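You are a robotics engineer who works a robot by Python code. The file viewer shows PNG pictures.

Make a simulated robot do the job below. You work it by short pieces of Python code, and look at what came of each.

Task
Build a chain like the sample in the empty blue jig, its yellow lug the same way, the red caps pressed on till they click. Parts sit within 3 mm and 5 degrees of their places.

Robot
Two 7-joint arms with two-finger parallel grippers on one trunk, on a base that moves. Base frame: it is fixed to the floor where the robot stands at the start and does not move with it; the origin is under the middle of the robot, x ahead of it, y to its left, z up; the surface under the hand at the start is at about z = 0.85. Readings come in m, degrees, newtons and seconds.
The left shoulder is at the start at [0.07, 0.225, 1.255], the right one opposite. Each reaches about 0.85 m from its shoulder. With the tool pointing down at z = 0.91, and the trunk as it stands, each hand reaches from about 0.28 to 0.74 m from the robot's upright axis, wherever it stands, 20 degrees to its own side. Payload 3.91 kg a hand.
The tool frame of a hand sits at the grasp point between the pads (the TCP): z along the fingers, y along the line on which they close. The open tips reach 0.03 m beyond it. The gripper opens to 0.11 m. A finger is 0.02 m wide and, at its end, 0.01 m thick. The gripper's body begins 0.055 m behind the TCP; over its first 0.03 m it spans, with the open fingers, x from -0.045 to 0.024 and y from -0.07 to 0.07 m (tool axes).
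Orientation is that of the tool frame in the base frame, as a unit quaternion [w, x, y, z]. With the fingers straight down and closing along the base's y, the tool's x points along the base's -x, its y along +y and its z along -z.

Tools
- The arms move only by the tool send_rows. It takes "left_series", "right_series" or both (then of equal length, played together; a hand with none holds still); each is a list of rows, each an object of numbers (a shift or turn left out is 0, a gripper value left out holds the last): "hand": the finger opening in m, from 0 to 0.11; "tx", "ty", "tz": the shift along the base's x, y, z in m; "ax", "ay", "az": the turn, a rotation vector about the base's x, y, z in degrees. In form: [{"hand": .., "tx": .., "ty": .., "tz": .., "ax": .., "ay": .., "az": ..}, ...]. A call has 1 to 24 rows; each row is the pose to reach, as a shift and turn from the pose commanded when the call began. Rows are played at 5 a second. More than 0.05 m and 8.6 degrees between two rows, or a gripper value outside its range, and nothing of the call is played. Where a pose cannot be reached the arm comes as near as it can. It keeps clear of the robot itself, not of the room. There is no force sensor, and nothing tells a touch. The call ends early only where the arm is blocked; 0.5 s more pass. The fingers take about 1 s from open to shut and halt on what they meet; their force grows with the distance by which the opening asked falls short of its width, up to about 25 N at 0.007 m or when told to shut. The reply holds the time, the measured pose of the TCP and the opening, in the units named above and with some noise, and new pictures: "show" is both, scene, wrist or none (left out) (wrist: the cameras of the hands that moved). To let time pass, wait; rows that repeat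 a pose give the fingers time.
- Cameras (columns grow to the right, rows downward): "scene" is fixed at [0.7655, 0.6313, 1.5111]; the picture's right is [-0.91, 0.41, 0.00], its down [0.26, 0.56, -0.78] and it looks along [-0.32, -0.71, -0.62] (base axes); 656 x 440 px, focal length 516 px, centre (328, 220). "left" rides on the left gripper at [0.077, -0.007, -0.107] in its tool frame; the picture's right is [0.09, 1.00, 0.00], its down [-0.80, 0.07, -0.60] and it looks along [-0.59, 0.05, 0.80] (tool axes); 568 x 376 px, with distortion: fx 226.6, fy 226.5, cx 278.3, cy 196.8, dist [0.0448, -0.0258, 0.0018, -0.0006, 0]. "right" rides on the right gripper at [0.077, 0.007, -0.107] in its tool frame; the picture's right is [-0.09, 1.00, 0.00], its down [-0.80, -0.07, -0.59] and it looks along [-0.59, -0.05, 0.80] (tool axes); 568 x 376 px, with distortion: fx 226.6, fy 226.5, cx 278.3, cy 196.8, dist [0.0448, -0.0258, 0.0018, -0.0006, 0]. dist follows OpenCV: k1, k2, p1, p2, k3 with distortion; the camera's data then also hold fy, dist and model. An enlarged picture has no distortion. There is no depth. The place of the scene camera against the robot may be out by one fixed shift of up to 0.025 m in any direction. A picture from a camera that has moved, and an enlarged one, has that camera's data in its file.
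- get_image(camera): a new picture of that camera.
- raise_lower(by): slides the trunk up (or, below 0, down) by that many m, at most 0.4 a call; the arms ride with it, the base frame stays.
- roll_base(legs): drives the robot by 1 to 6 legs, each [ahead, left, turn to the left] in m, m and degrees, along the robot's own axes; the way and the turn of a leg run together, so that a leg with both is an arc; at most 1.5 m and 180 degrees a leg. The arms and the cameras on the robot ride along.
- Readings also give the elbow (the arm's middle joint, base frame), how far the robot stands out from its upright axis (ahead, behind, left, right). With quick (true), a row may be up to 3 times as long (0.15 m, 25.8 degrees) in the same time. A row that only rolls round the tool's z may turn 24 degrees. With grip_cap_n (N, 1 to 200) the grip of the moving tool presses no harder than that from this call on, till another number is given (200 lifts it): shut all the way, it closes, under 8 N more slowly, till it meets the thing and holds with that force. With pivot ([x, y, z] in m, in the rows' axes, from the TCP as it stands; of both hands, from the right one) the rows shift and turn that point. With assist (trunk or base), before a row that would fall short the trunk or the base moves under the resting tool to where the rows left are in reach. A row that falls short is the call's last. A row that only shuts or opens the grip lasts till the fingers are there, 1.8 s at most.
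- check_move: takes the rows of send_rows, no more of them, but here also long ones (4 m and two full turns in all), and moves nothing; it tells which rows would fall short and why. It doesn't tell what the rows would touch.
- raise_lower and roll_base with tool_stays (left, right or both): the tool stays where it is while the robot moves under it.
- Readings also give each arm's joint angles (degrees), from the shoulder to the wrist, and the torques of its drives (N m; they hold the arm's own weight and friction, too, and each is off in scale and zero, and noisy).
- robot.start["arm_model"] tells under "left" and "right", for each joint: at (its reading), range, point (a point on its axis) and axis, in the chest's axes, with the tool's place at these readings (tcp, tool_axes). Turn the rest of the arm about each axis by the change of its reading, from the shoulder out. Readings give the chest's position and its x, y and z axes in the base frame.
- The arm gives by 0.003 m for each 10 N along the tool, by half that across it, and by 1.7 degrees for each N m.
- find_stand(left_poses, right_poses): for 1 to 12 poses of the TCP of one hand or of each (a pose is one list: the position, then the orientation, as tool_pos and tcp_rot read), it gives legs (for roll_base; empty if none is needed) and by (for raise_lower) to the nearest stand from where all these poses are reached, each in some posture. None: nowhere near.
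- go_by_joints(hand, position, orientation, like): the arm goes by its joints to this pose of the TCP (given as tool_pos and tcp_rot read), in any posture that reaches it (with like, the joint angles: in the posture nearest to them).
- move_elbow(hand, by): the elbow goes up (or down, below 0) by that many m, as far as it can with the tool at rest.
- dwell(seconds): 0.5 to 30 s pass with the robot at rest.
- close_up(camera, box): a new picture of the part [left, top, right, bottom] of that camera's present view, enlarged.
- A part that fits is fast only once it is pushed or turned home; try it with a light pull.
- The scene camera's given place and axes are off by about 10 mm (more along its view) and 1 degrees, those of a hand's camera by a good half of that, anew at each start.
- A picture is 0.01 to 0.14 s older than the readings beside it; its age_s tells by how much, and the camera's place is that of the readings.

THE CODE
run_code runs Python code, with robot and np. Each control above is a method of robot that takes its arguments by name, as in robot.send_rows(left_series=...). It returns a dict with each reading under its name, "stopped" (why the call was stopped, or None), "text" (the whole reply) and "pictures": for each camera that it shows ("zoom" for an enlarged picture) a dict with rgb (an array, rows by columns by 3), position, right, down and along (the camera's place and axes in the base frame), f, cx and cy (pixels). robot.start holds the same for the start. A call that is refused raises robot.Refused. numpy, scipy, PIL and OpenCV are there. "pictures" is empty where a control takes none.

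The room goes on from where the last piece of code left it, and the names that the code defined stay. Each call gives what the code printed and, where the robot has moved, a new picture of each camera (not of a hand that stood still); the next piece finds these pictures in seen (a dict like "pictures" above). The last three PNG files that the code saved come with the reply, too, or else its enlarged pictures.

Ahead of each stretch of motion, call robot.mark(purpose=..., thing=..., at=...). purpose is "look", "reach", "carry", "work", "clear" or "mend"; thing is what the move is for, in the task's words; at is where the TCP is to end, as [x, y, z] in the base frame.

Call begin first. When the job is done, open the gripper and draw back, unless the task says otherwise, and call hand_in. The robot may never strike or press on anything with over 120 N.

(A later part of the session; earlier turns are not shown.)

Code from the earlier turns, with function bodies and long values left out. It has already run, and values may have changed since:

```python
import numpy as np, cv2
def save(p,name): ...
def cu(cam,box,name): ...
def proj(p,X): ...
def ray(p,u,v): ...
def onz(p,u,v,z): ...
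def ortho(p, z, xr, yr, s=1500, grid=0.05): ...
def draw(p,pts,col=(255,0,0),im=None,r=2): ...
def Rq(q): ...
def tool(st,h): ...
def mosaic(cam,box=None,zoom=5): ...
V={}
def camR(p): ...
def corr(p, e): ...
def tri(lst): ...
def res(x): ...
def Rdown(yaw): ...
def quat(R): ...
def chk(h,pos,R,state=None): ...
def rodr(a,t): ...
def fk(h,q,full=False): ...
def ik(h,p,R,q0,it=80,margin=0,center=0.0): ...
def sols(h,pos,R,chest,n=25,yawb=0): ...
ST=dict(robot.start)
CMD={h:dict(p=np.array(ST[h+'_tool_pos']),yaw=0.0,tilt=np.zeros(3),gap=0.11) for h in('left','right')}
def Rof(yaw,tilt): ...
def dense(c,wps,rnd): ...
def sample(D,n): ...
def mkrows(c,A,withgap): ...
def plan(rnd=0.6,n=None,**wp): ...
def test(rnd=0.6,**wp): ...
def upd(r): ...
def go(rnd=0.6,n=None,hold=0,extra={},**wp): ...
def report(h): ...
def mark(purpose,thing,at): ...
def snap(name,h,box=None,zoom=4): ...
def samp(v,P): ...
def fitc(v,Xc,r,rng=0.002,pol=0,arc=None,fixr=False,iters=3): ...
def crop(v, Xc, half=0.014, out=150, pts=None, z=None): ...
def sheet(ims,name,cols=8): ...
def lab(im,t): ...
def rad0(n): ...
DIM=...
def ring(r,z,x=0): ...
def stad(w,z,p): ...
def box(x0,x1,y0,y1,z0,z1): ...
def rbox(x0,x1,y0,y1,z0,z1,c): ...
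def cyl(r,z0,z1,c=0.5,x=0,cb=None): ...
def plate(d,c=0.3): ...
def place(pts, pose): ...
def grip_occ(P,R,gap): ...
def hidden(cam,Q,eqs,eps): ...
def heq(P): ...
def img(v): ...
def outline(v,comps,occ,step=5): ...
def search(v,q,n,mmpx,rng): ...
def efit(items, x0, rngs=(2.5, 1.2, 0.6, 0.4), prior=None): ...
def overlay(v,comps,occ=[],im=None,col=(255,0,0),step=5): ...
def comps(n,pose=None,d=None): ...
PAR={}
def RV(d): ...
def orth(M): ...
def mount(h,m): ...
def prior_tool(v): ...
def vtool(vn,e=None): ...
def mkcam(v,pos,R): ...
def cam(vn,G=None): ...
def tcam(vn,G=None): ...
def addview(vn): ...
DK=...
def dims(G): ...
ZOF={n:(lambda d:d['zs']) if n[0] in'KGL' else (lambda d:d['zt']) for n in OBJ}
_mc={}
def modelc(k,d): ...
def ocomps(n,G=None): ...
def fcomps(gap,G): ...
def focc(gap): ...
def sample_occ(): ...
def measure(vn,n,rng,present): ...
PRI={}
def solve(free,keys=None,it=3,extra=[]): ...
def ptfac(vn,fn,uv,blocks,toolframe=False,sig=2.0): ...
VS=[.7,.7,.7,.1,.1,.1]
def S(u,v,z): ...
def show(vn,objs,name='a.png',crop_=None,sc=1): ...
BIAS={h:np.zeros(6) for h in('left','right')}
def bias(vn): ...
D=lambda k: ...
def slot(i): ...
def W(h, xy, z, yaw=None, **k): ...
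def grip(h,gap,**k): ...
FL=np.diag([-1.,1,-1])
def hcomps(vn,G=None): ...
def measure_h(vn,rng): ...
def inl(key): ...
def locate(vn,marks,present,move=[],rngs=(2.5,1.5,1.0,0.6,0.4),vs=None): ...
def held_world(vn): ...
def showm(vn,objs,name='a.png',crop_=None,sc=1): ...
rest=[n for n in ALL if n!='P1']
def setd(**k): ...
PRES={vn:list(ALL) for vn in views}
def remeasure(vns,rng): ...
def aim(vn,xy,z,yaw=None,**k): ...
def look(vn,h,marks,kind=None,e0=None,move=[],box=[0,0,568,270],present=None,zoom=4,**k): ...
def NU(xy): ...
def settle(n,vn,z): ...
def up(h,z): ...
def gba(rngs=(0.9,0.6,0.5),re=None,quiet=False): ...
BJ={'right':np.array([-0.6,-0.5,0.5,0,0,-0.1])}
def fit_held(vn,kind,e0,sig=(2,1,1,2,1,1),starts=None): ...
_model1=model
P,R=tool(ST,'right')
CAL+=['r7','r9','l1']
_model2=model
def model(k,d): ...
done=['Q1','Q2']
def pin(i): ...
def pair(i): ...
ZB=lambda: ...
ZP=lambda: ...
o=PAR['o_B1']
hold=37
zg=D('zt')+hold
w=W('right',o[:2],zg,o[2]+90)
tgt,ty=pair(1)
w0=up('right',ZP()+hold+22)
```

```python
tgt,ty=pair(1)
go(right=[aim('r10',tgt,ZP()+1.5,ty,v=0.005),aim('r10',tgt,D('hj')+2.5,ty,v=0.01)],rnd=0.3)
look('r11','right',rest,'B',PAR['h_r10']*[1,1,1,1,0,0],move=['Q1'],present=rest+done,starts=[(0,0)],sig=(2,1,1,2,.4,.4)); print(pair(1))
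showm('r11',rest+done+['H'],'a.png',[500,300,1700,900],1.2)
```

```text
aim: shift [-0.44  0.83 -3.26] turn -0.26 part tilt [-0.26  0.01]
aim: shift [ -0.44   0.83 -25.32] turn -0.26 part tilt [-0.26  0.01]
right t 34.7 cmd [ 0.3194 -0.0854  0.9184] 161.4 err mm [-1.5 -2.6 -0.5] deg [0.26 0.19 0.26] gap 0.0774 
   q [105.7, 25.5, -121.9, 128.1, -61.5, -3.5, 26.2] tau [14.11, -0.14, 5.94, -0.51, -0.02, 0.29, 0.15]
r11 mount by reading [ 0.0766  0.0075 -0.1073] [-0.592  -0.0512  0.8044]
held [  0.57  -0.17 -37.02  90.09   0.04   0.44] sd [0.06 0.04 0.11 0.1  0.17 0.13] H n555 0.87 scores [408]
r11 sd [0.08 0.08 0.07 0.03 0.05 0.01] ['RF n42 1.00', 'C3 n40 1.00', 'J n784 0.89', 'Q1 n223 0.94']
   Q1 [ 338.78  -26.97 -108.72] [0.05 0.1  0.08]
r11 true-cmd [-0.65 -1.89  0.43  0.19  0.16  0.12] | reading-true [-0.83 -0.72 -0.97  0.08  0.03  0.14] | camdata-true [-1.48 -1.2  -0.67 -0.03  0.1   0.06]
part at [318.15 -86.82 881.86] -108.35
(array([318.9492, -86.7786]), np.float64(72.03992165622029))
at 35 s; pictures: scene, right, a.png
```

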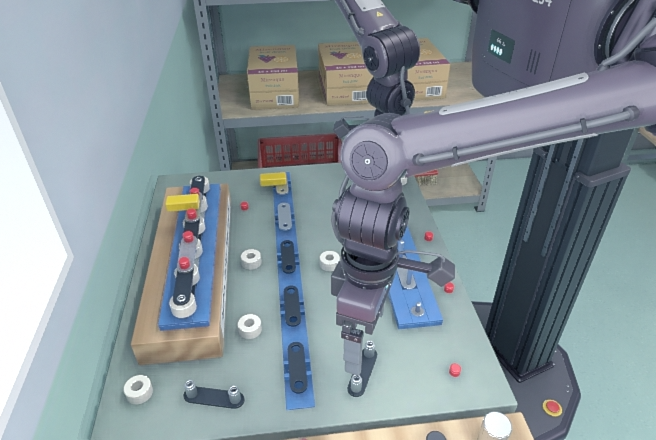

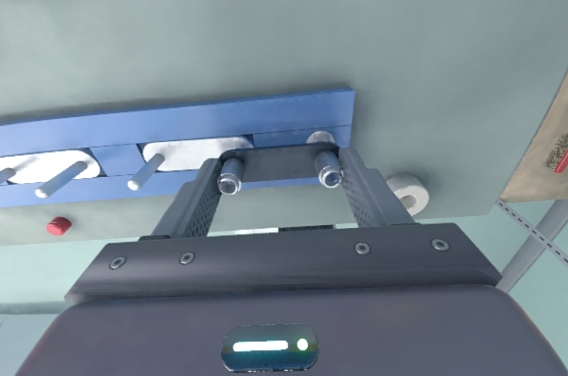

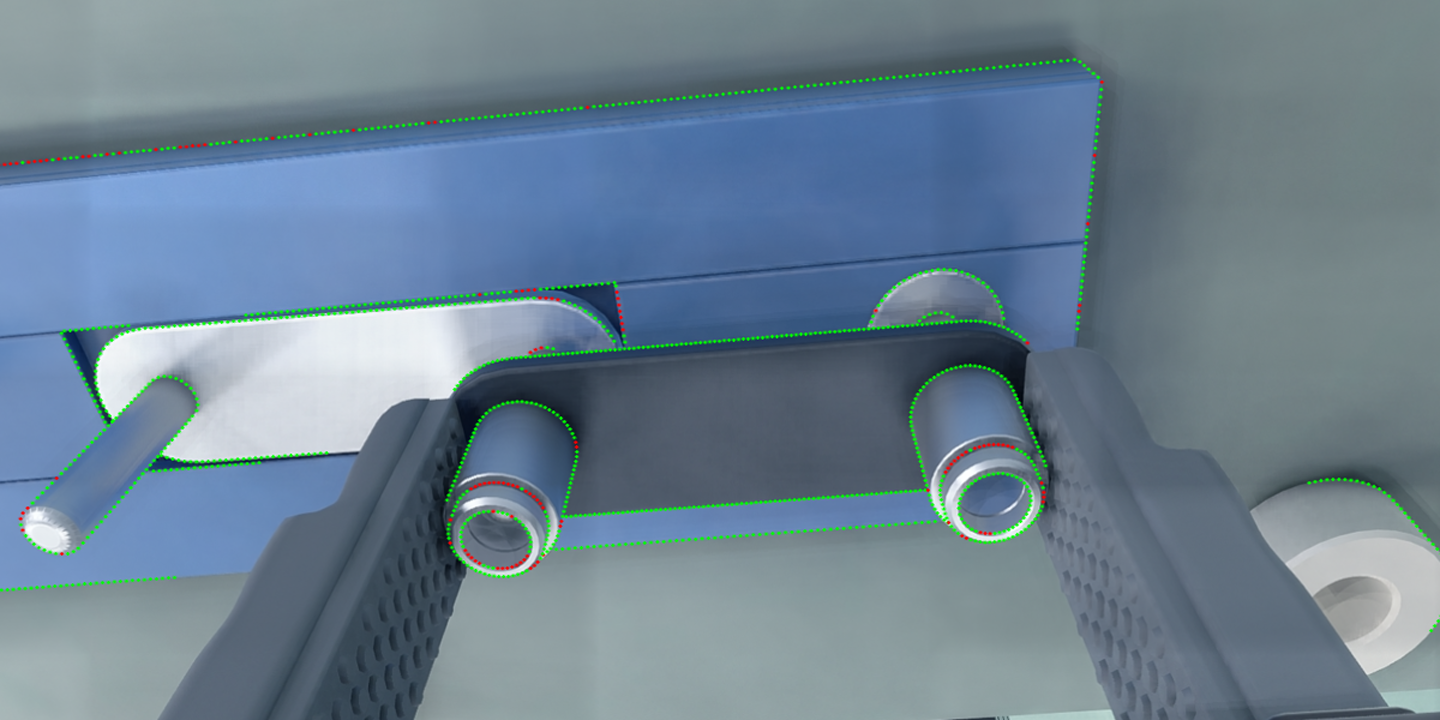

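```python
JY=PAR['o_J'][2]
go(right=[aim('r11',slot(1.5),D('hj')+0.5,JY,v=0.005),aim('r11',slot(1.5),ZB()-0.1,JY,v=0.01)],rnd=0.3)
look('r12','right',rest,'B',PAR['h_r11'],move=['Q1'],present=rest+done,starts=[(0,0)],sig=(2,1,1,2,.4,.4)); print(slot(1.5),ZB())
showm('r12',[],'a.png',[500,300,1700,900],1.2)
```

```text
aim: shift [ 0.95  0.08 -2.15] turn 0.16 part tilt [-0.25 -0.01]
aim: shift [  0.95   0.08 -20.71] turn 0.16 part tilt [-0.25 -0.01]
right t 35.7 cmd [ 0.3203 -0.0853  0.8977] 161.6 err mm [-1.7 -0.9  0.6] deg [0.13 0.09 0.1 ] gap 0.0774 
   q [102.9, 24.4, -123.6, 125.9, -60.0, -6.2, 24.7] tau [12.8, -0.87, 5.37, -0.61, 0.11, 0.2, 0.16]
r12 mount by reading [ 0.0779  0.0071 -0.1074] [-0.5938 -0.0531  0.8029]
held [  0.45  -0.16 -36.83  90.17   0.11   0.54] sd [0.07 0.05 0.12 0.11 0.18 0.13] H n547 0.86 scores [355]
r12 sd [0.06 0.06 0.07 0.02 0.05 0.01] ['RF n30 1.00', 'C3 n29 1.00', 'J n684 0.96', 'Q1 n251 0.94']
   Q1 [ 339.22  -26.99 -108.26] [0.05 0.09 0.07]
r12 true-cmd [-0.74 -1.69  0.94  0.12  0.16  0.02] | reading-true [-0.99  0.79 -0.38  0.01 -0.07  0.08] | camdata-true [-0.41  0.59  0.23  0.13  0.06  0.07]
part at [319.11 -86.63 861.85] -108.21
[319.0926 -86.742 ] 861.246195853299
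at 36 s; pictures: scene, right, a.png
```

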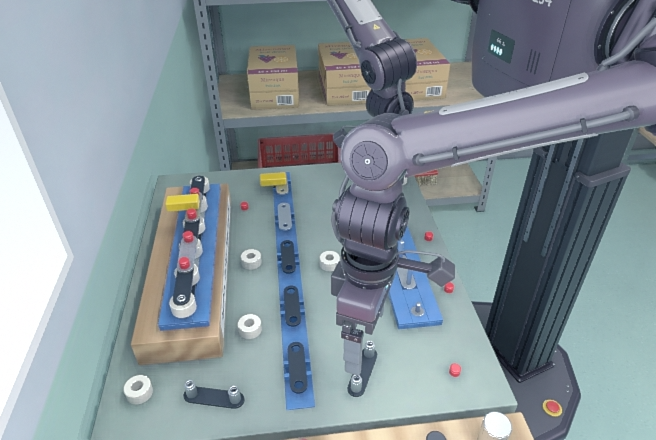

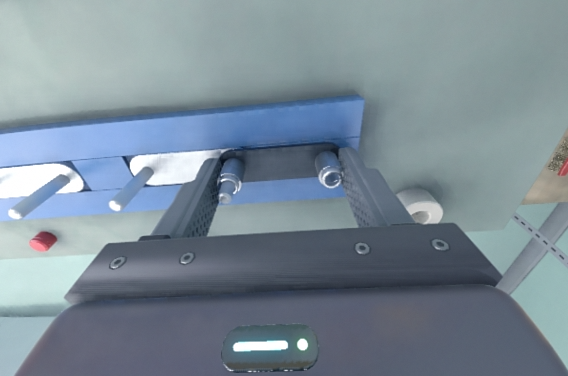

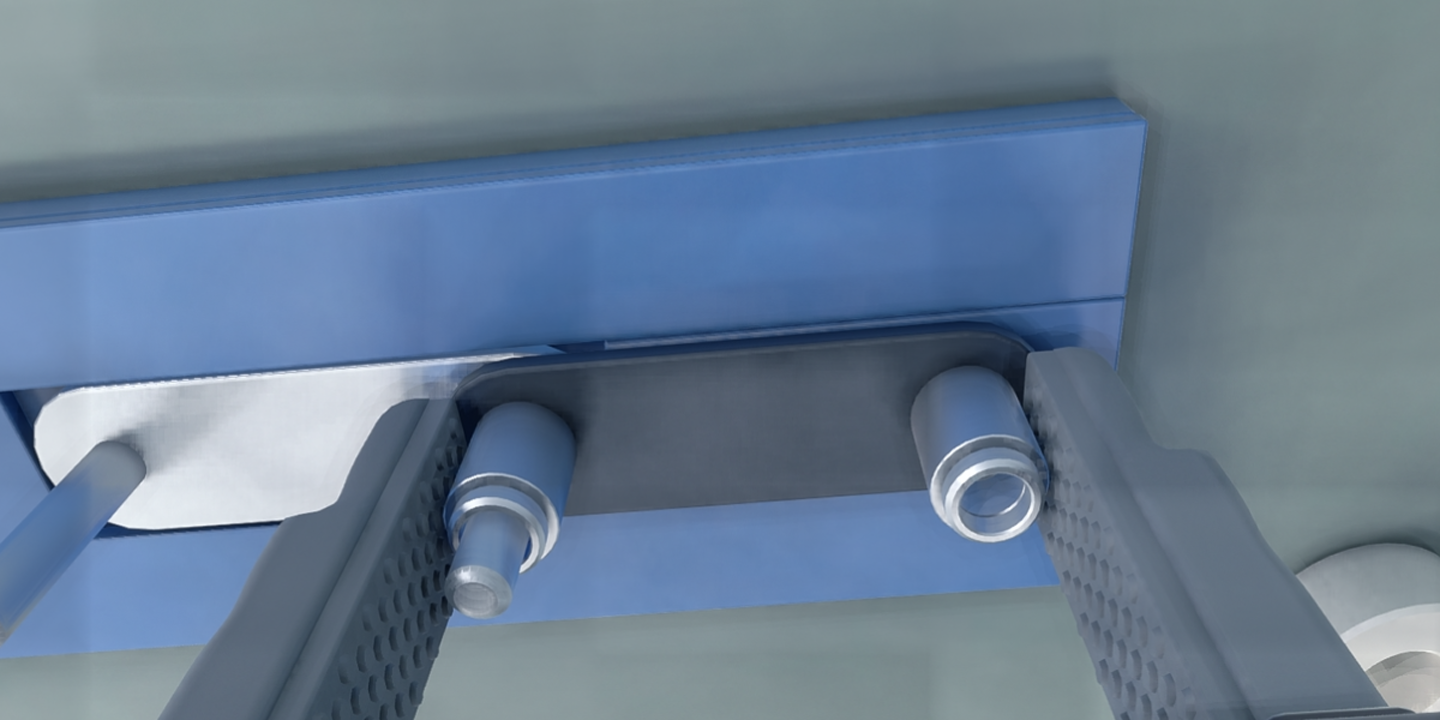

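```python
def settle(n,vn,zf):
    c,y,_=held_world(vn); m=n+'j'; PAR['o_'+m]=np.r_[c[:2],y]; ZOF[m]=zf; return m
done.append(settle('B1','r12',lambda d:d['zj']+d['tw']))
for n,yaw in[('RF',162),('RF',130),('RC',30),('RC',10),('C1',20),('C2',162),('C2',72)]:
    o=PAR['o_'+n]; print(n,yaw,end=' '); test(right=[up('right',960),W('right',o[:2],950,yaw),W('right',o[:2],880)])
o=PAR['o_B2']
for s in(5.5,3.5):
    print('B2 ->',s,end=' '); test(left=[W('left',o[:2],884,o[2]-90),W('left',o[:2],960),W('left',slot(s),960,JY-90),W('left',slot(s),898)],right=[up('right',960),W('right',PAR['o_RF'][:2],945,162)])
```

```text
RF 162 8 rows: right hand would fall short: row 5, 6 (row 5: joint 4, 5 at its end (1 is at the shoulder); short by 0.018 m and 0.0 degrees; another posture of the arm reaches the last pose; with assist the robot looks for a place from which the rows are in reach)
RF 130 9 rows: right hand would fall short: row 6, 7 (row 6: joint 4, 5 at its end (1 is at the shoulder); short by 0.023 m and 6.0 degrees; another posture of the arm reaches the last pose; with assist the robot looks for a place from which the rows are in reach)
RC 30 22 rows: every row is in reach
RC 10 25 rows: every row is in reach
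C1 20 23 rows: every row is in reach
C2 162 8 rows: every row is in reach
C2 72 17 rows: every row is in reach
B2 -> 5.5 11 rows: right hand would fall short: row 9, 10, 11 (row 9: joint 4, 5 at its end (1 is at the shoulder); short by 0.01 m and 0.0 degrees; the last pose is in reach with the trunk moved by 0.05 m; with assist the robot looks for a place from which the rows are in reach)
B2 -> 3.5 13 rows: right hand would fall short: row 10, 11, 12, 13 (row 10: joint 4 at its end (1 is at the shoulder); short by 0.003 m and 0.0 degrees; the last pose is in reach with the trunk moved by 0.05 m; with assist the robot looks for a place from which the rows are in reach)
at 36 s; pictures: scene
```

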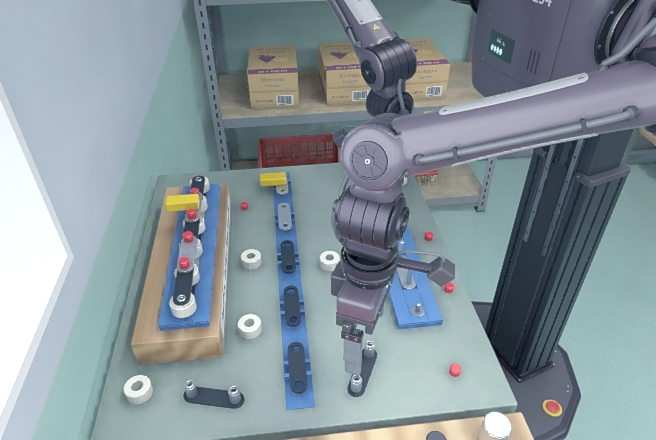

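```python
o=PAR['o_RC']; ob=PAR['o_B2']
r=test(right=[up('right',962),W('right',o[:2],962,0),W('right',o[:2],880),W('right',o[:2],965),W('right',slot(2),965,72),W('right',slot(2),900)])
if 'every row' in r['text']:
    mark('clear','bush plate',up('right',950)['p']); grip('right',0.090)
    mark('reach','roller',W('right',o[:2],881)['p'])
    go(right=[up('right',968),W('right',o[:2],950,0,gap=0.054)])
    BIAS['left'][2]=-1.2
    w=W('left',ob[:2],D('zt')+hold,ob[2]-90); mark('reach','second bush plate',w['p'])
    go(left=[w]); grip('left',0.072)
```

```text
40 rows: every row is in reach
right grip -> 0.0905 t 36.5 None
right t 42.9 cmd [ 0.6117 -0.0536  0.9491] -0.0 err mm [-1.2 -2.   1.2] deg [-0.11  0.11  0.14] gap 0.0536 
   q [94.9, 1.8, -113.2, 47.9, -75.6, 18.8, 137.5] tau [21.15, 0.2, 4.91, -3.27, 0.02, 0.19, 0.13]
left t 43.9 cmd [0.539  0.2378 0.8853] -45.6 err mm [-0.4 -1.7 -0.7] deg [-0.11  0.04 -0.07] gap 0.0947 
   q [99.4, 35.0, -125.9, 83.4, -60.2, 10.9, 93.3] tau [18.03, -0.62, 5.81, -1.67, -0.02, -0.05, 0.22]
left grip -> 0.0775 t 44.8 None
at 45 s; pictures: scene, right, left
```

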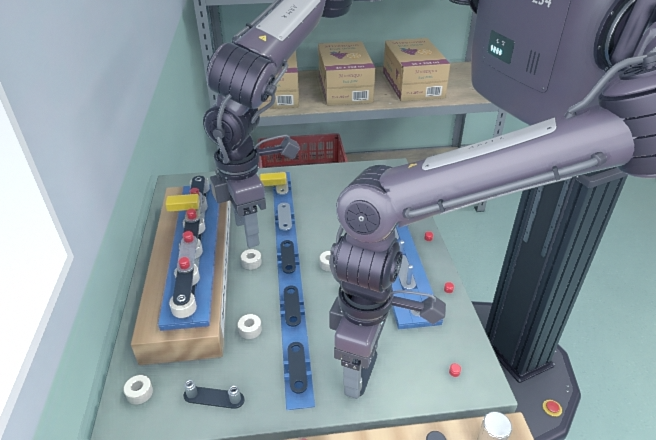

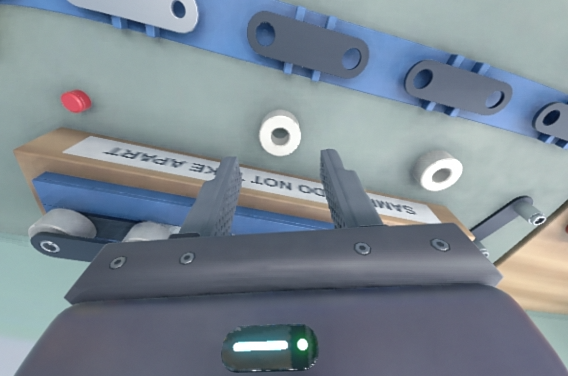

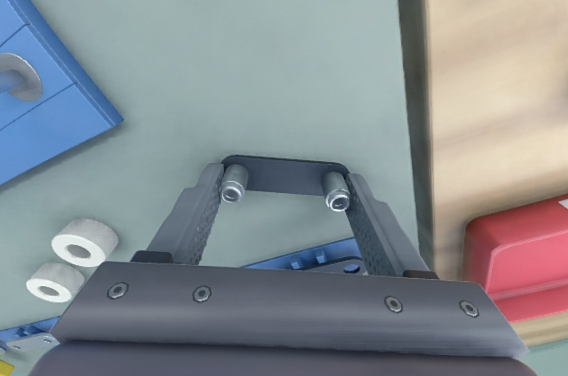

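```python
tgt,ty=pair(5)
w0=up('left',ZP()+hold+22); BJ['left']=np.array([-1.0,0.6,-1.0,0,0,0]); BIAS['left']=BJ['left'].copy()
mark('carry','second bush plate',W('left',tgt,ZB()+hold)['p'])
go(left=[w0,W('left',tgt,ZP()+hold+22,ty-90),W('left',tgt,ZP()+hold+6)])
rest.remove('B2')
HS=(2,1,1,2,.4,.4)
look('l2','left',rest,'B',[0,-0.1,-hold,90,0,0],move=['Q2','Q1','B1j'],present=rest+done,sig=HS); print(pair(5))
showm('l2',rest+done+['H'],'a.png',[0,200,1800,1000],1)
```

```text
left t 46.8 cmd [0.3987 0.1526 0.9463] -18.6 err mm [-1.1 -1.6 -1.1] deg [-0.15 -0.21  0.18] gap 0.0774 
   q [104.6, 40.4, -116.0, 119.3, -70.3, 1.4, 148.3] tau [14.9, -0.41, 6.06, -0.56, -0.1, 0.12, 0.17]
l2 mount by reading [ 0.0786 -0.0068 -0.1074] [-0.5924  0.0544  0.8038]
held [ -1.1    0.21 -36.54  89.97   0.1    0.45] sd [0.06 0.04 0.1  0.11 0.16 0.12] H n585 0.90 scores [447, 442, 440, 437, 436, 348, 343, 286]
l2 sd [0.04 0.04 0.03 0.02 0.02 0.01] ['RA n88 0.97', 'C2 n92 0.99', 'C3 n65 1.00', 'C4 n65 1.00', 'J n794 0.96', 'Q2 n264 0.97', 'Q1 n241 0.90', 'B1j n49 0.98']
   Q2 [ 377.74   93.31 -107.91] [0.04 0.05 0.08]
   Q1 [ 339.03  -26.65 -108.47] [0.04 0.07 0.09]
   B1j [ 318.41  -86.43 -109.46] [0.38 0.15 0.76]
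l2 true-cmd [-2.26 -0.52 -1.46 -0.02 -0.16  0.21] | reading-true [ 1.18 -1.04  0.4  -0.13 -0.05 -0.03] | camdata-true [-0.05 -0.04  0.92 -0.06 -0.15  0.07]
part at [395.54 152.58 908.26] 71.58
(array([397.5745, 153.1628]), np.float64(71.23132262616654))
at 47 s; pictures: scene, left, a.png
```

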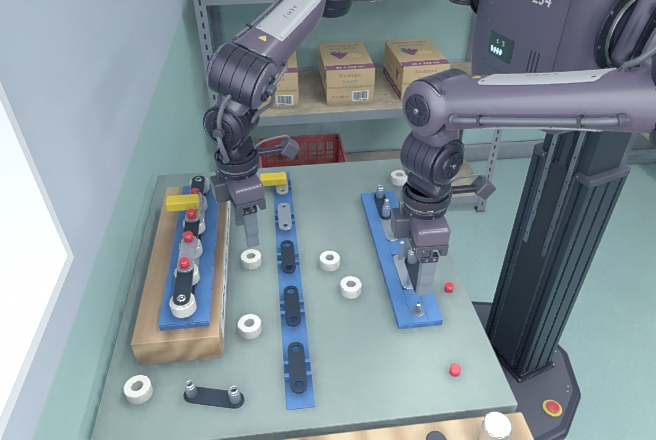

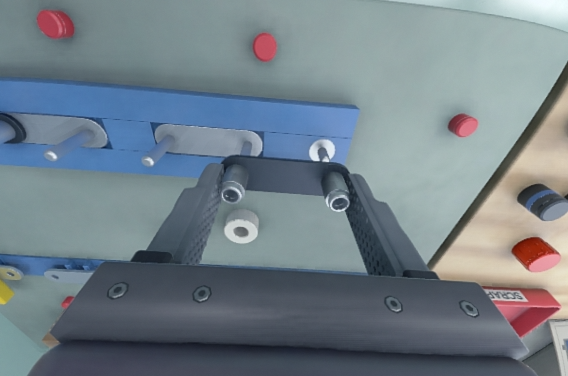

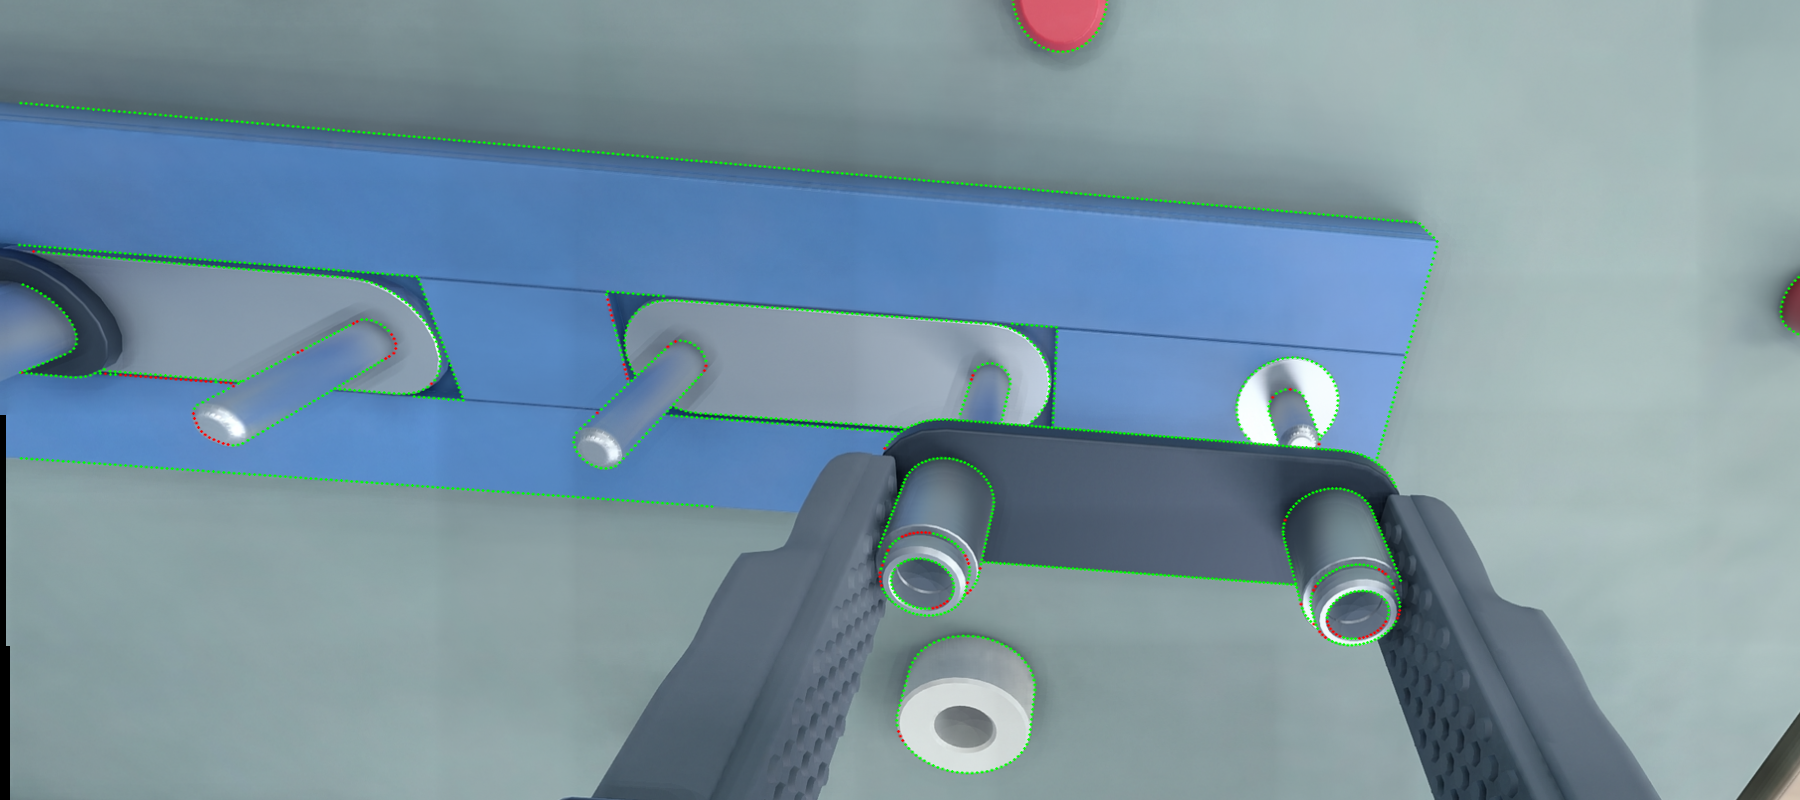

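```python
PAR['o_B1j']=np.array([319.11,-86.63,-108.21])
_locate=locate
def locate(vn,marks,present,move=[],**k):
    for n in move: PRI['o_'+n]=(PAR['o_'+n].copy(),[0.6,0.6,0.5])
    b=_locate(vn,marks,present,move,**k)
    for n in move: PRI.pop('o_'+n)
    return b
tgt,ty=pair(5); ty=(ty+JY)/2
go(left=[aim('l2',tgt,ZP()+2.0,ty,v=0.004),aim('l2',tgt,D('hj')+2.5,ty,v=0.01)],rnd=0.3)
look('l3','left',rest,'B',PAR['h_l2'],move=['Q2'],present=rest+done,starts=[(0,0)],sig=HS); print(pair(5),slot(5.5))
showm('l3',rest+done+['H'],'a.png',[500,350,1700,950],1.0)
```

```text
aim: shift [ 2.03  0.59 -3.99] turn -0.06 part tilt [ 0.24 -0.22]
aim: shift [  2.03   0.59 -26.55] turn -0.06 part tilt [ 0.24 -0.22]
left t 48.2 cmd [0.4007 0.1531 0.9197] -18.7 err mm [-1.8 -1.3 -0.1] deg [-0.04 -0.23  0.12] gap 0.0774 
   q [101.2, 39.8, -117.5, 117.1, -67.9, -1.8, 146.5] tau [14.41, -0.99, 5.64, -0.47, -0.2, 0.01, 0.18]
l3 mount by reading [ 0.0774 -0.0061 -0.1067] [-0.593   0.0522  0.8035]
held [ -1.09   0.22 -36.55  89.96   0.1    0.48] sd [0.06 0.04 0.1  0.11 0.16 0.12] H n585 0.90 scores [441]
l3 sd [0.03 0.03 0.03 0.01 0.02 0.01] ['RA n60 1.00', 'C2 n62 1.00', 'C3 n77 1.00', 'C4 n76 1.00', 'J n815 0.97', 'Q2 n254 0.96']
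   Q2 [ 378.13   93.72 -107.31] [0.03 0.06 0.08]
l3 true-cmd [-2.42  0.48 -0.96 -0.1  -0.19  0.2 ] | reading-true [ 0.62 -1.82  0.85  0.06 -0.03 -0.08] | camdata-true [ 0.75 -0.88  0.69 -0.03 -0.12  0.01]
part at [397.44 154.11 882.2 ] 71.5
(array([397.6158, 153.4188]), np.float64(71.15189351650845)) [397.8663 153.0267]
at 48 s; pictures: scene, left, a.png
```

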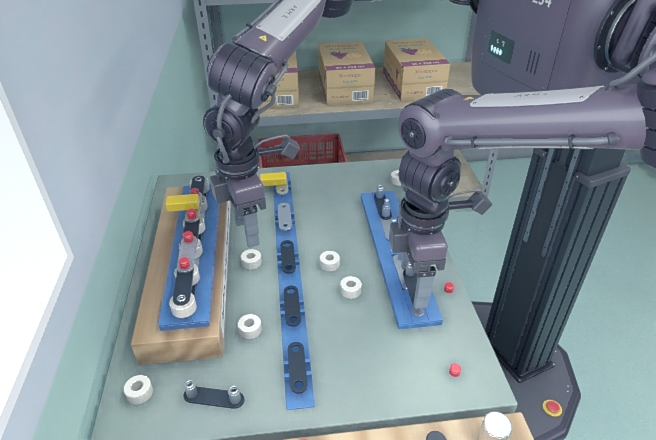

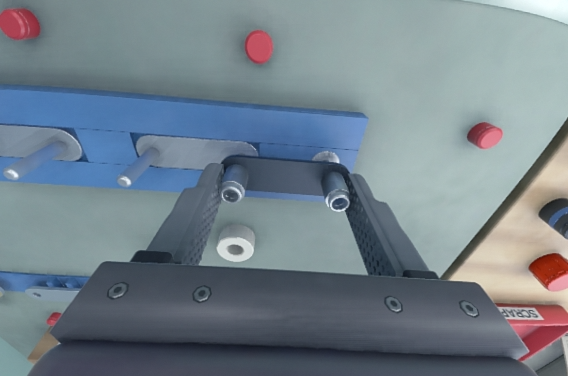

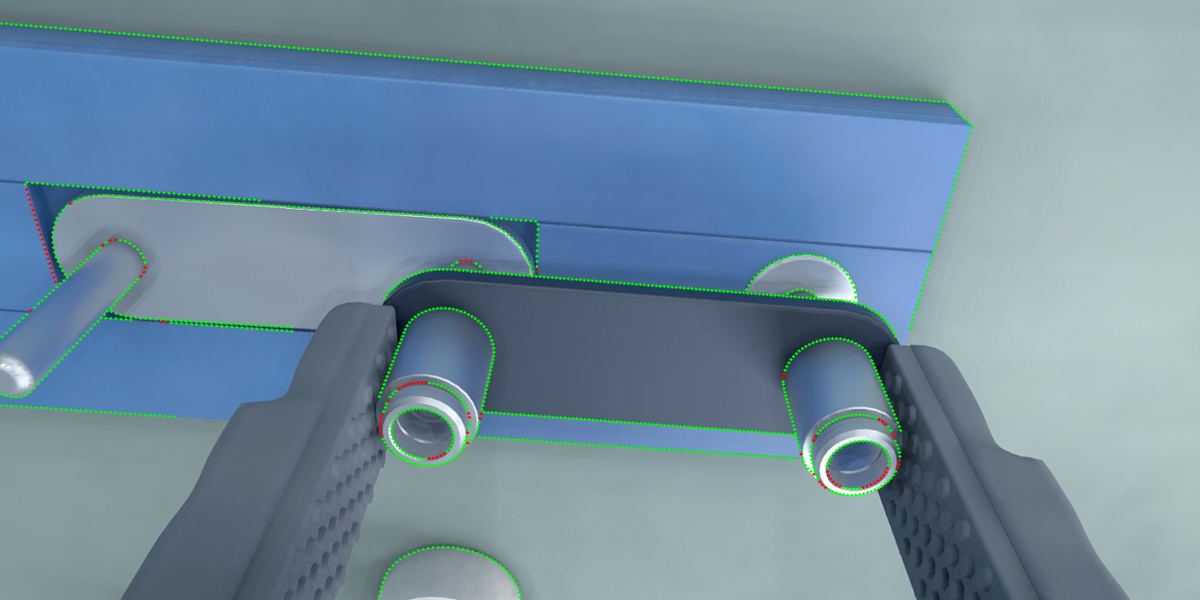

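```python
go(left=[aim('l3',slot(5.5),D('hj')+0.5,JY,v=0.005),aim('l3',slot(5.5),ZB()-0.2,JY,v=0.01)],rnd=0.3)
look('l4','left',rest,'B',PAR['h_l3'],move=['Q2'],present=rest+done,starts=[(0,0)],sig=HS); print(slot(5.5),ZB())
showm('l4',[],'a.png',[500,350,1700,950],1.0)
```

```text
aim: shift [ 0.43 -1.09 -2.49] turn 0.31 part tilt [ 0.23 -0.15]
aim: shift [  0.43  -1.09 -21.16] turn 0.31 part tilt [ 0.23 -0.15]
left t 49.3 cmd [0.4011 0.1521 0.8986] -18.3 err mm [-1.6 -0.3  0. ] deg [-0.04 -0.23 -0.19] gap 0.0774 
   q [98.4, 38.7, -118.5, 115.0, -66.0, -3.9, 145.3] tau [14.82, -0.83, 6.45, -0.2, 0.2, 0.07, 0.25]
l4 mount by reading [ 0.0779 -0.0068 -0.1082] [-0.592   0.0479  0.8045]
held [ -1.14   0.21 -36.43  89.96   0.07   0.43] sd [0.07 0.04 0.11 0.11 0.17 0.12] H n572 0.87 scores [392]
l4 sd [0.02 0.02 0.02 0.01 0.02 0.01] ['RA n37 1.00', 'C2 n18 1.00', 'C3 n88 1.00', 'C4 n87 1.00', 'J n752 0.97', 'Q2 n285 0.93']
   Q2 [ 377.93   93.13 -107.45] [0.04 0.05 0.07]
l4 true-cmd [-2.39  0.22 -0.56 -0.05 -0.08 -0.22] | reading-true [ 0.76 -0.47  0.6   0.01 -0.15  0.03] | camdata-true [-0.11 -0.51  1.81 -0.19 -0.1  -0.08]
part at [397.78 152.81 861.57] 71.4
[397.8663 153.0267] 861.246195853299
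at 49 s; pictures: scene, left, a.png
```

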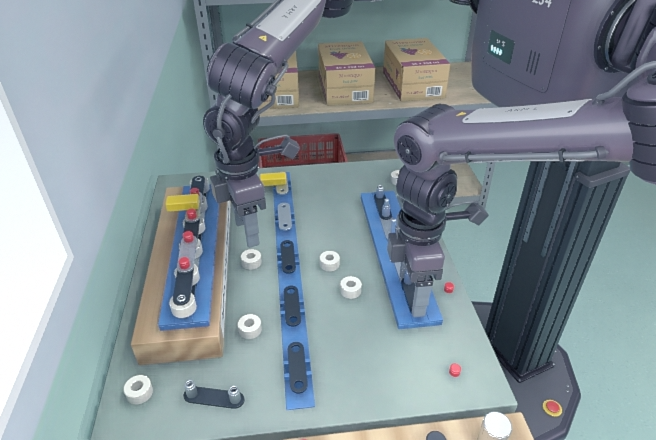

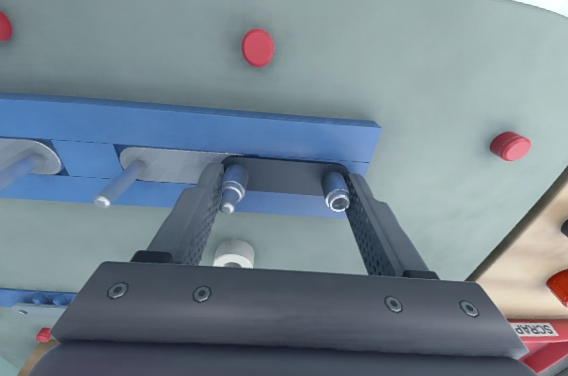

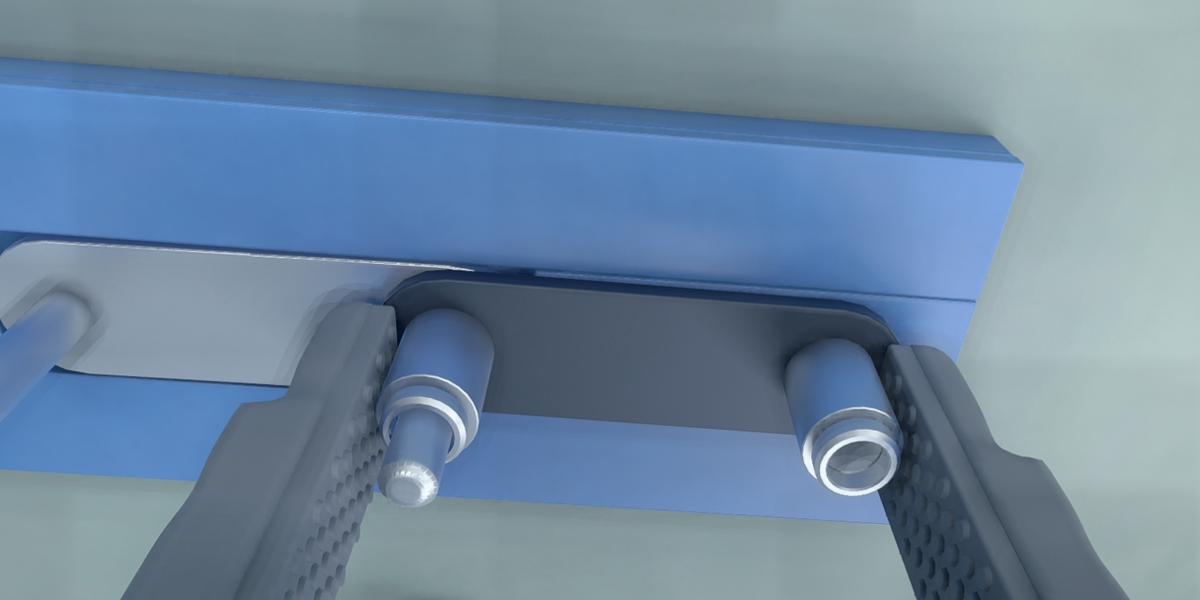

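```python
done.append(settle('B2','l4',lambda d:d['zj']+d['tw']))
U3=np.array([np.cos(np.radians(JY)),np.sin(np.radians(JY)),0]); N3=np.array([U3[1],-U3[0],0])
o=PAR['o_RD']
for t in(0,3,6):
    print('RD tilt',t,end=' '); test(left=[up('left',960),W('left',o[:2],950,-18,tilt=-t*U3),W('left',o[:2],881),W('left',o[:2],960),W('left',slot(5),960),W('left',slot(5),899)])
for n,s,zz in(('RA',6,881),('K3',5.5,887)):
    o=PAR['o_'+n]; print(n,end=' '); test(left=[up('left',960),W('left',o[:2],950,-18),W('left',o[:2],zz),W('left',o[:2],960),W('left',slot(s),960),W('left',slot(s),899)])
look('r13','right',[n for n in rest if n!='RC'],move=['RC'],present=rest)
showm('r13',rest,'a.png',None,0.7)
```

```text
RD tilt 0 22 rows: left hand would fall short: row 11 (row 11: joint 3 at its end (1 is at the shoulder); short by 0.013 m and 0.0 degrees; another posture of the arm reaches the last pose; with assist the robot looks for a place from which the rows are in reach)
RD tilt 3 22 rows: every row is in reach
RD tilt 6 22 rows: every row is in reach
RA 14 rows: every row is in reach
K3 19 rows: every row is in reach
r13 mount by reading [ 0.0764  0.0068 -0.1056] [-0.5923 -0.052   0.8041]
r13 sd [0.05 0.04 0.03 0.01 0.03 0.  ] ['RD n109 0.98', 'C1 n66 1.00', 'B3 n77 0.69', 'G n125 1.00', 'K1 n240 0.79', 'K2 n208 0.95', 'K3 n68 0.93', 'RC n111 0.95']
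   RC [610.98 -55.25 -19.43] [0.04 0.04 0.49]
r13 true-cmd [-1.45 -1.78 -0.64 -0.14  0.05  0.03] | reading-true [ 0.41 -0.42  1.68  0.03  0.06 -0.  ] | camdata-true [ 1.09 -0.62  0.31  0.05  0.01 -0.03]
at 49 s; pictures: scene, a.png
```

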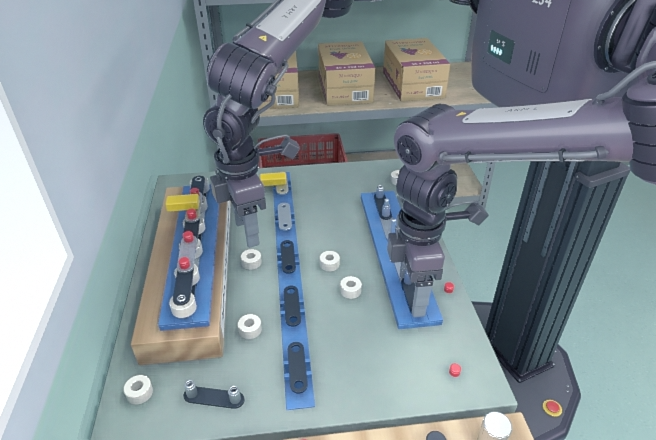

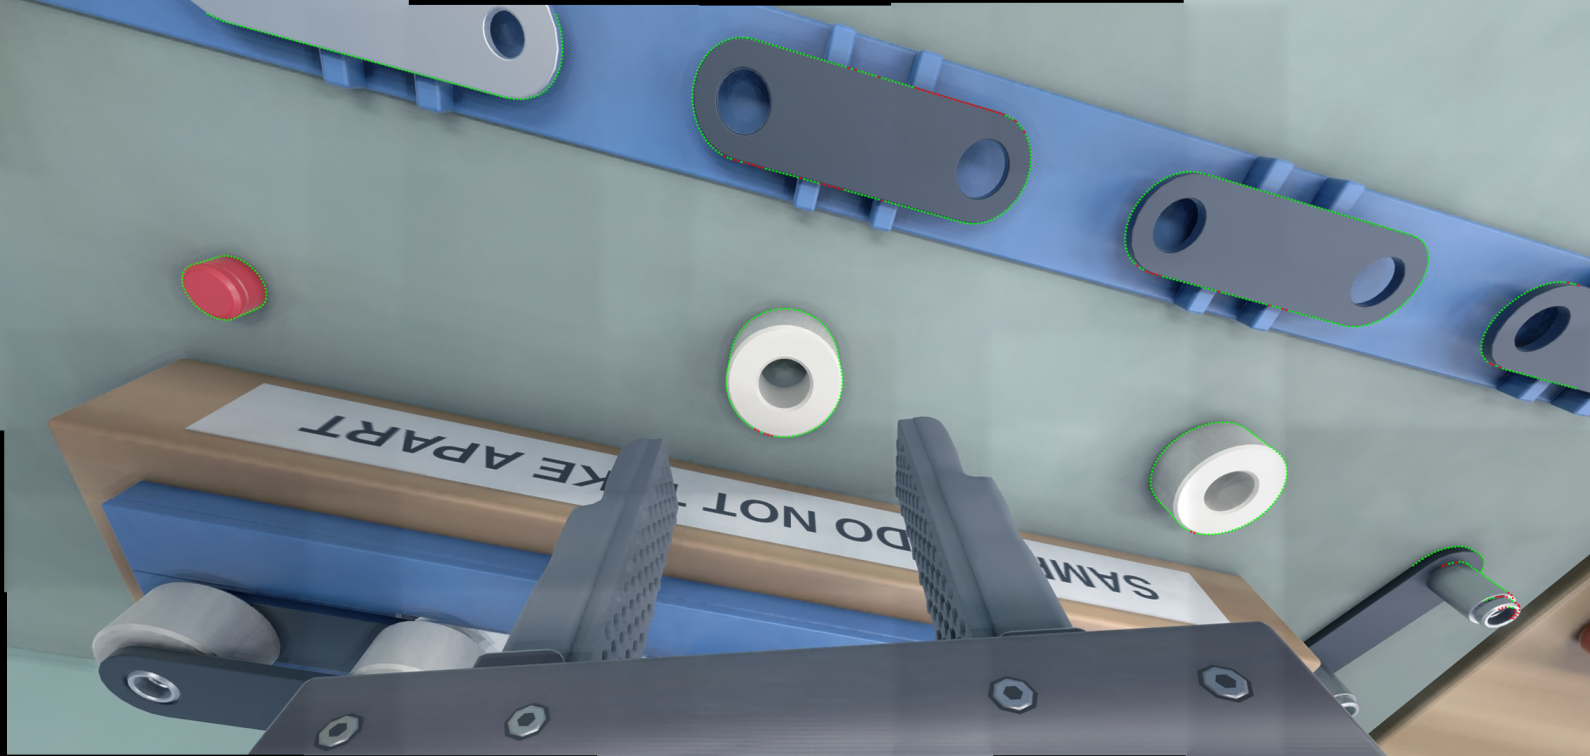

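```python
HR=34.0
o=PAR['o_RC']; BIAS['right'][:3]=[-1.6,-1.2,-0.8]
w=W('right',o[:2],D('zt')+HR,0); mark('reach','roller',w['p'])
go(right=[w]); grip('right',0.030)
snap('r14','right',[200,100,380,240],6); fit_held('r14','R',[0,-0.1,-HR,0,0,0],sig=(2,1,1,.01,.2,.2))
showm_=showm
def showh(vn,name='a.png',sc=1):
    if vn not in PAR: addview(vn)
    showm(vn,['H'],name,None,sc)
showh('r14')
```

```text
right t 50.3 cmd [ 0.6126 -0.0541  0.8819] -0.0 err mm [-1.1 -1.8 -1.7] deg [-0.11  0.11  0.03] gap 0.0536 
   q [86.8, -1.7, -115.8, 39.8, -70.3, 17.2, 135.3] tau [21.19, -0.22, 4.03, -3.35, 0.12, 0.18, 0.14]
right grip -> 0.0347 t 51.2 None
r14 mount by reading [ 0.0779  0.0071 -0.1065] [-0.5916 -0.0516  0.8046]
held [ -0.41  -0.14 -32.68   0.    -0.03   0.  ] sd [0.06 0.03 0.09 0.01 0.17 0.19] H n223 1.00 scores [204, 204, 203, 203, 203, 203, 203, 202]
at 51 s; pictures: scene, right, a.png
```

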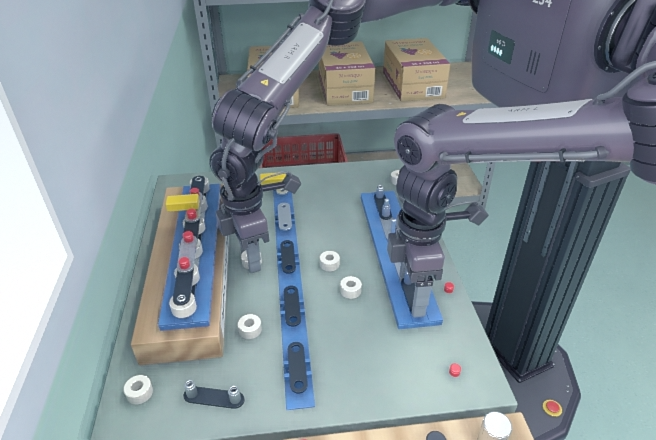

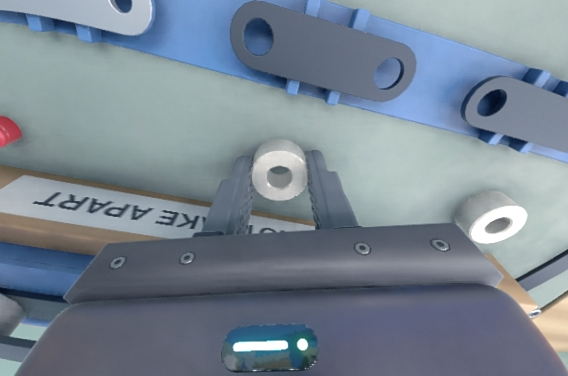

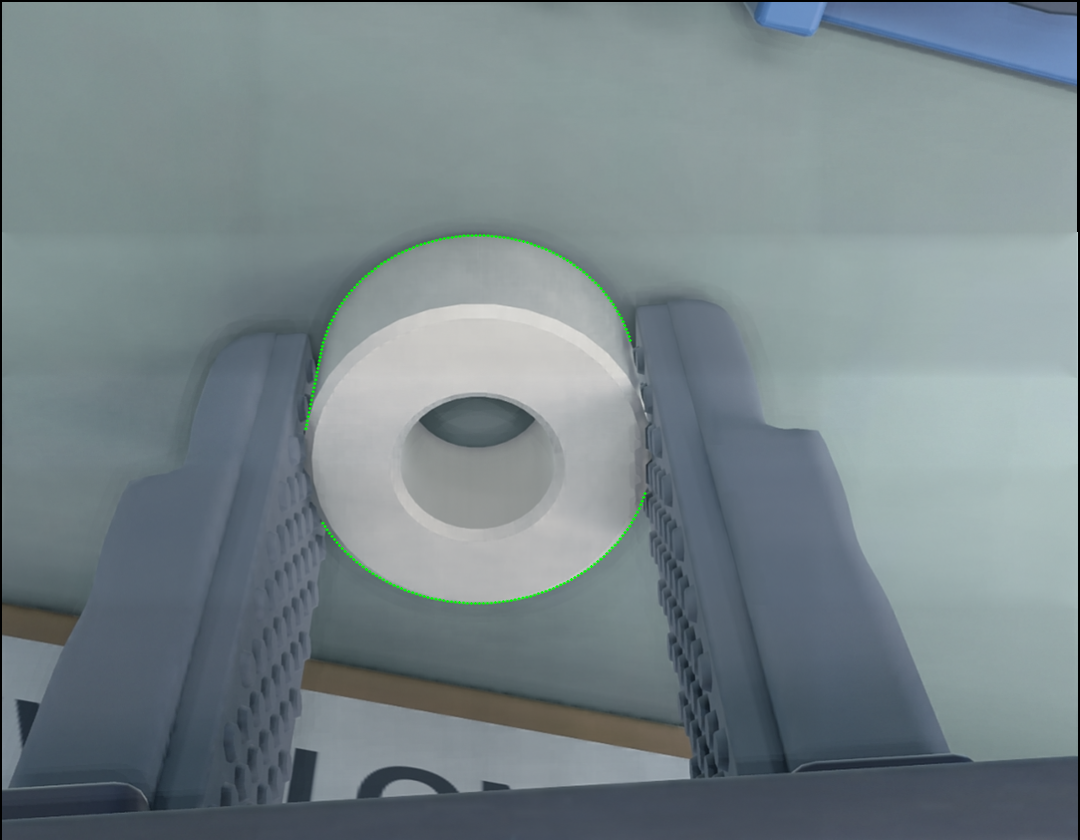

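```python
def bush(i):
    o=PAR['o_'+{1:'B1j',2:'B1j',3:'B3j',4:'B3j',5:'B2j',6:'B2j'}[i]]; a=np.radians(o[2]); e=np.array([np.cos(a),np.sin(a)]); e*=np.sign(e[1])
    return o[:2]+e*D('p')/2*(-1 if i%2 else 1)
def WH(vn,xy,z,yaw,tilt=None,**k):
    # waypoint that puts the held part's underside centre at (xy, z)
    h=V[vn]['cam']; t=CMD[h]['tilt'] if tilt is None else tilt
    p=np.r_[xy,z]-Rof(yaw,t)@FL@PAR['h_'+vn][:3]
    w=W(h,p[:2],p[2],yaw,**k); w['tilt']=np.array(t); return w
ZR=lambda:ZB()+D('t')
RS=(2,1,1,.01,.2,.2)
w0=up('right',ZP()+HR+32); BIAS['right']=np.array([-0.5,-1.3,0.5,0,0,0]); BJ['right']=BIAS['right'].copy()
mark('carry','roller',WH('r14',bush(2),ZR(),72)['p'])
go(right=[w0,WH('r14',bush(2),ZP()+32,72),WH('r14',bush(2),ZP()+4,72,v=0.015)],rnd=0.5)
rest.remove('RC')
look('r15','right',rest,'R',PAR['h_r14'],move=['B1j'],present=rest+done,starts=[(0,0)],sig=RS); print(bush(2))
showm('r15',rest+done+['H'],'a.png',[300,0,1900,1000],1)
```

```text
right t 55.2 cmd [ 0.3295 -0.0549  0.9384] 72.0 err mm [-1.2 -0.7  1.6] deg [0.12 0.23 0.02] gap 0.0347 
   q [103.9, 21.7, -114.4, 124.4, -66.8, 0.0, 117.9] tau [14.26, -0.4, 6.36, -1.39, -0.04, 0.3, 0.07]
r15 mount by reading [ 0.0781  0.0073 -0.1052] [-0.5937 -0.0522  0.803 ]
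held [ -0.45  -0.14 -32.56   0.    -0.07  -0.01] sd [0.07 0.03 0.11 0.01 0.17 0.19] H n150 0.89 scores [122]
r15 sd [0.04 0.05 0.06 0.02 0.02 0.01] ['RB n17 1.00', 'C2 n18 0.94', 'G n177 0.99', 'K1 n62 0.73', 'J n235 0.94', 'B1j n391 0.79']
   B1j [ 318.9   -86.35 -108.29] [0.05 0.05 0.09]
r15 true-cmd [-2.16 -0.51  0.08  0.08  0.13 -0.02] | reading-true [ 1.   -0.15  1.47  0.04  0.1   0.04] | camdata-true [ 0.5  -0.89 -0.09  0.16 -0.01  0.12]
part at [327.22 -55.88 905.96] 71.98
[328.7998 -56.3984]
at 55 s; pictures: scene, right, a.png
```

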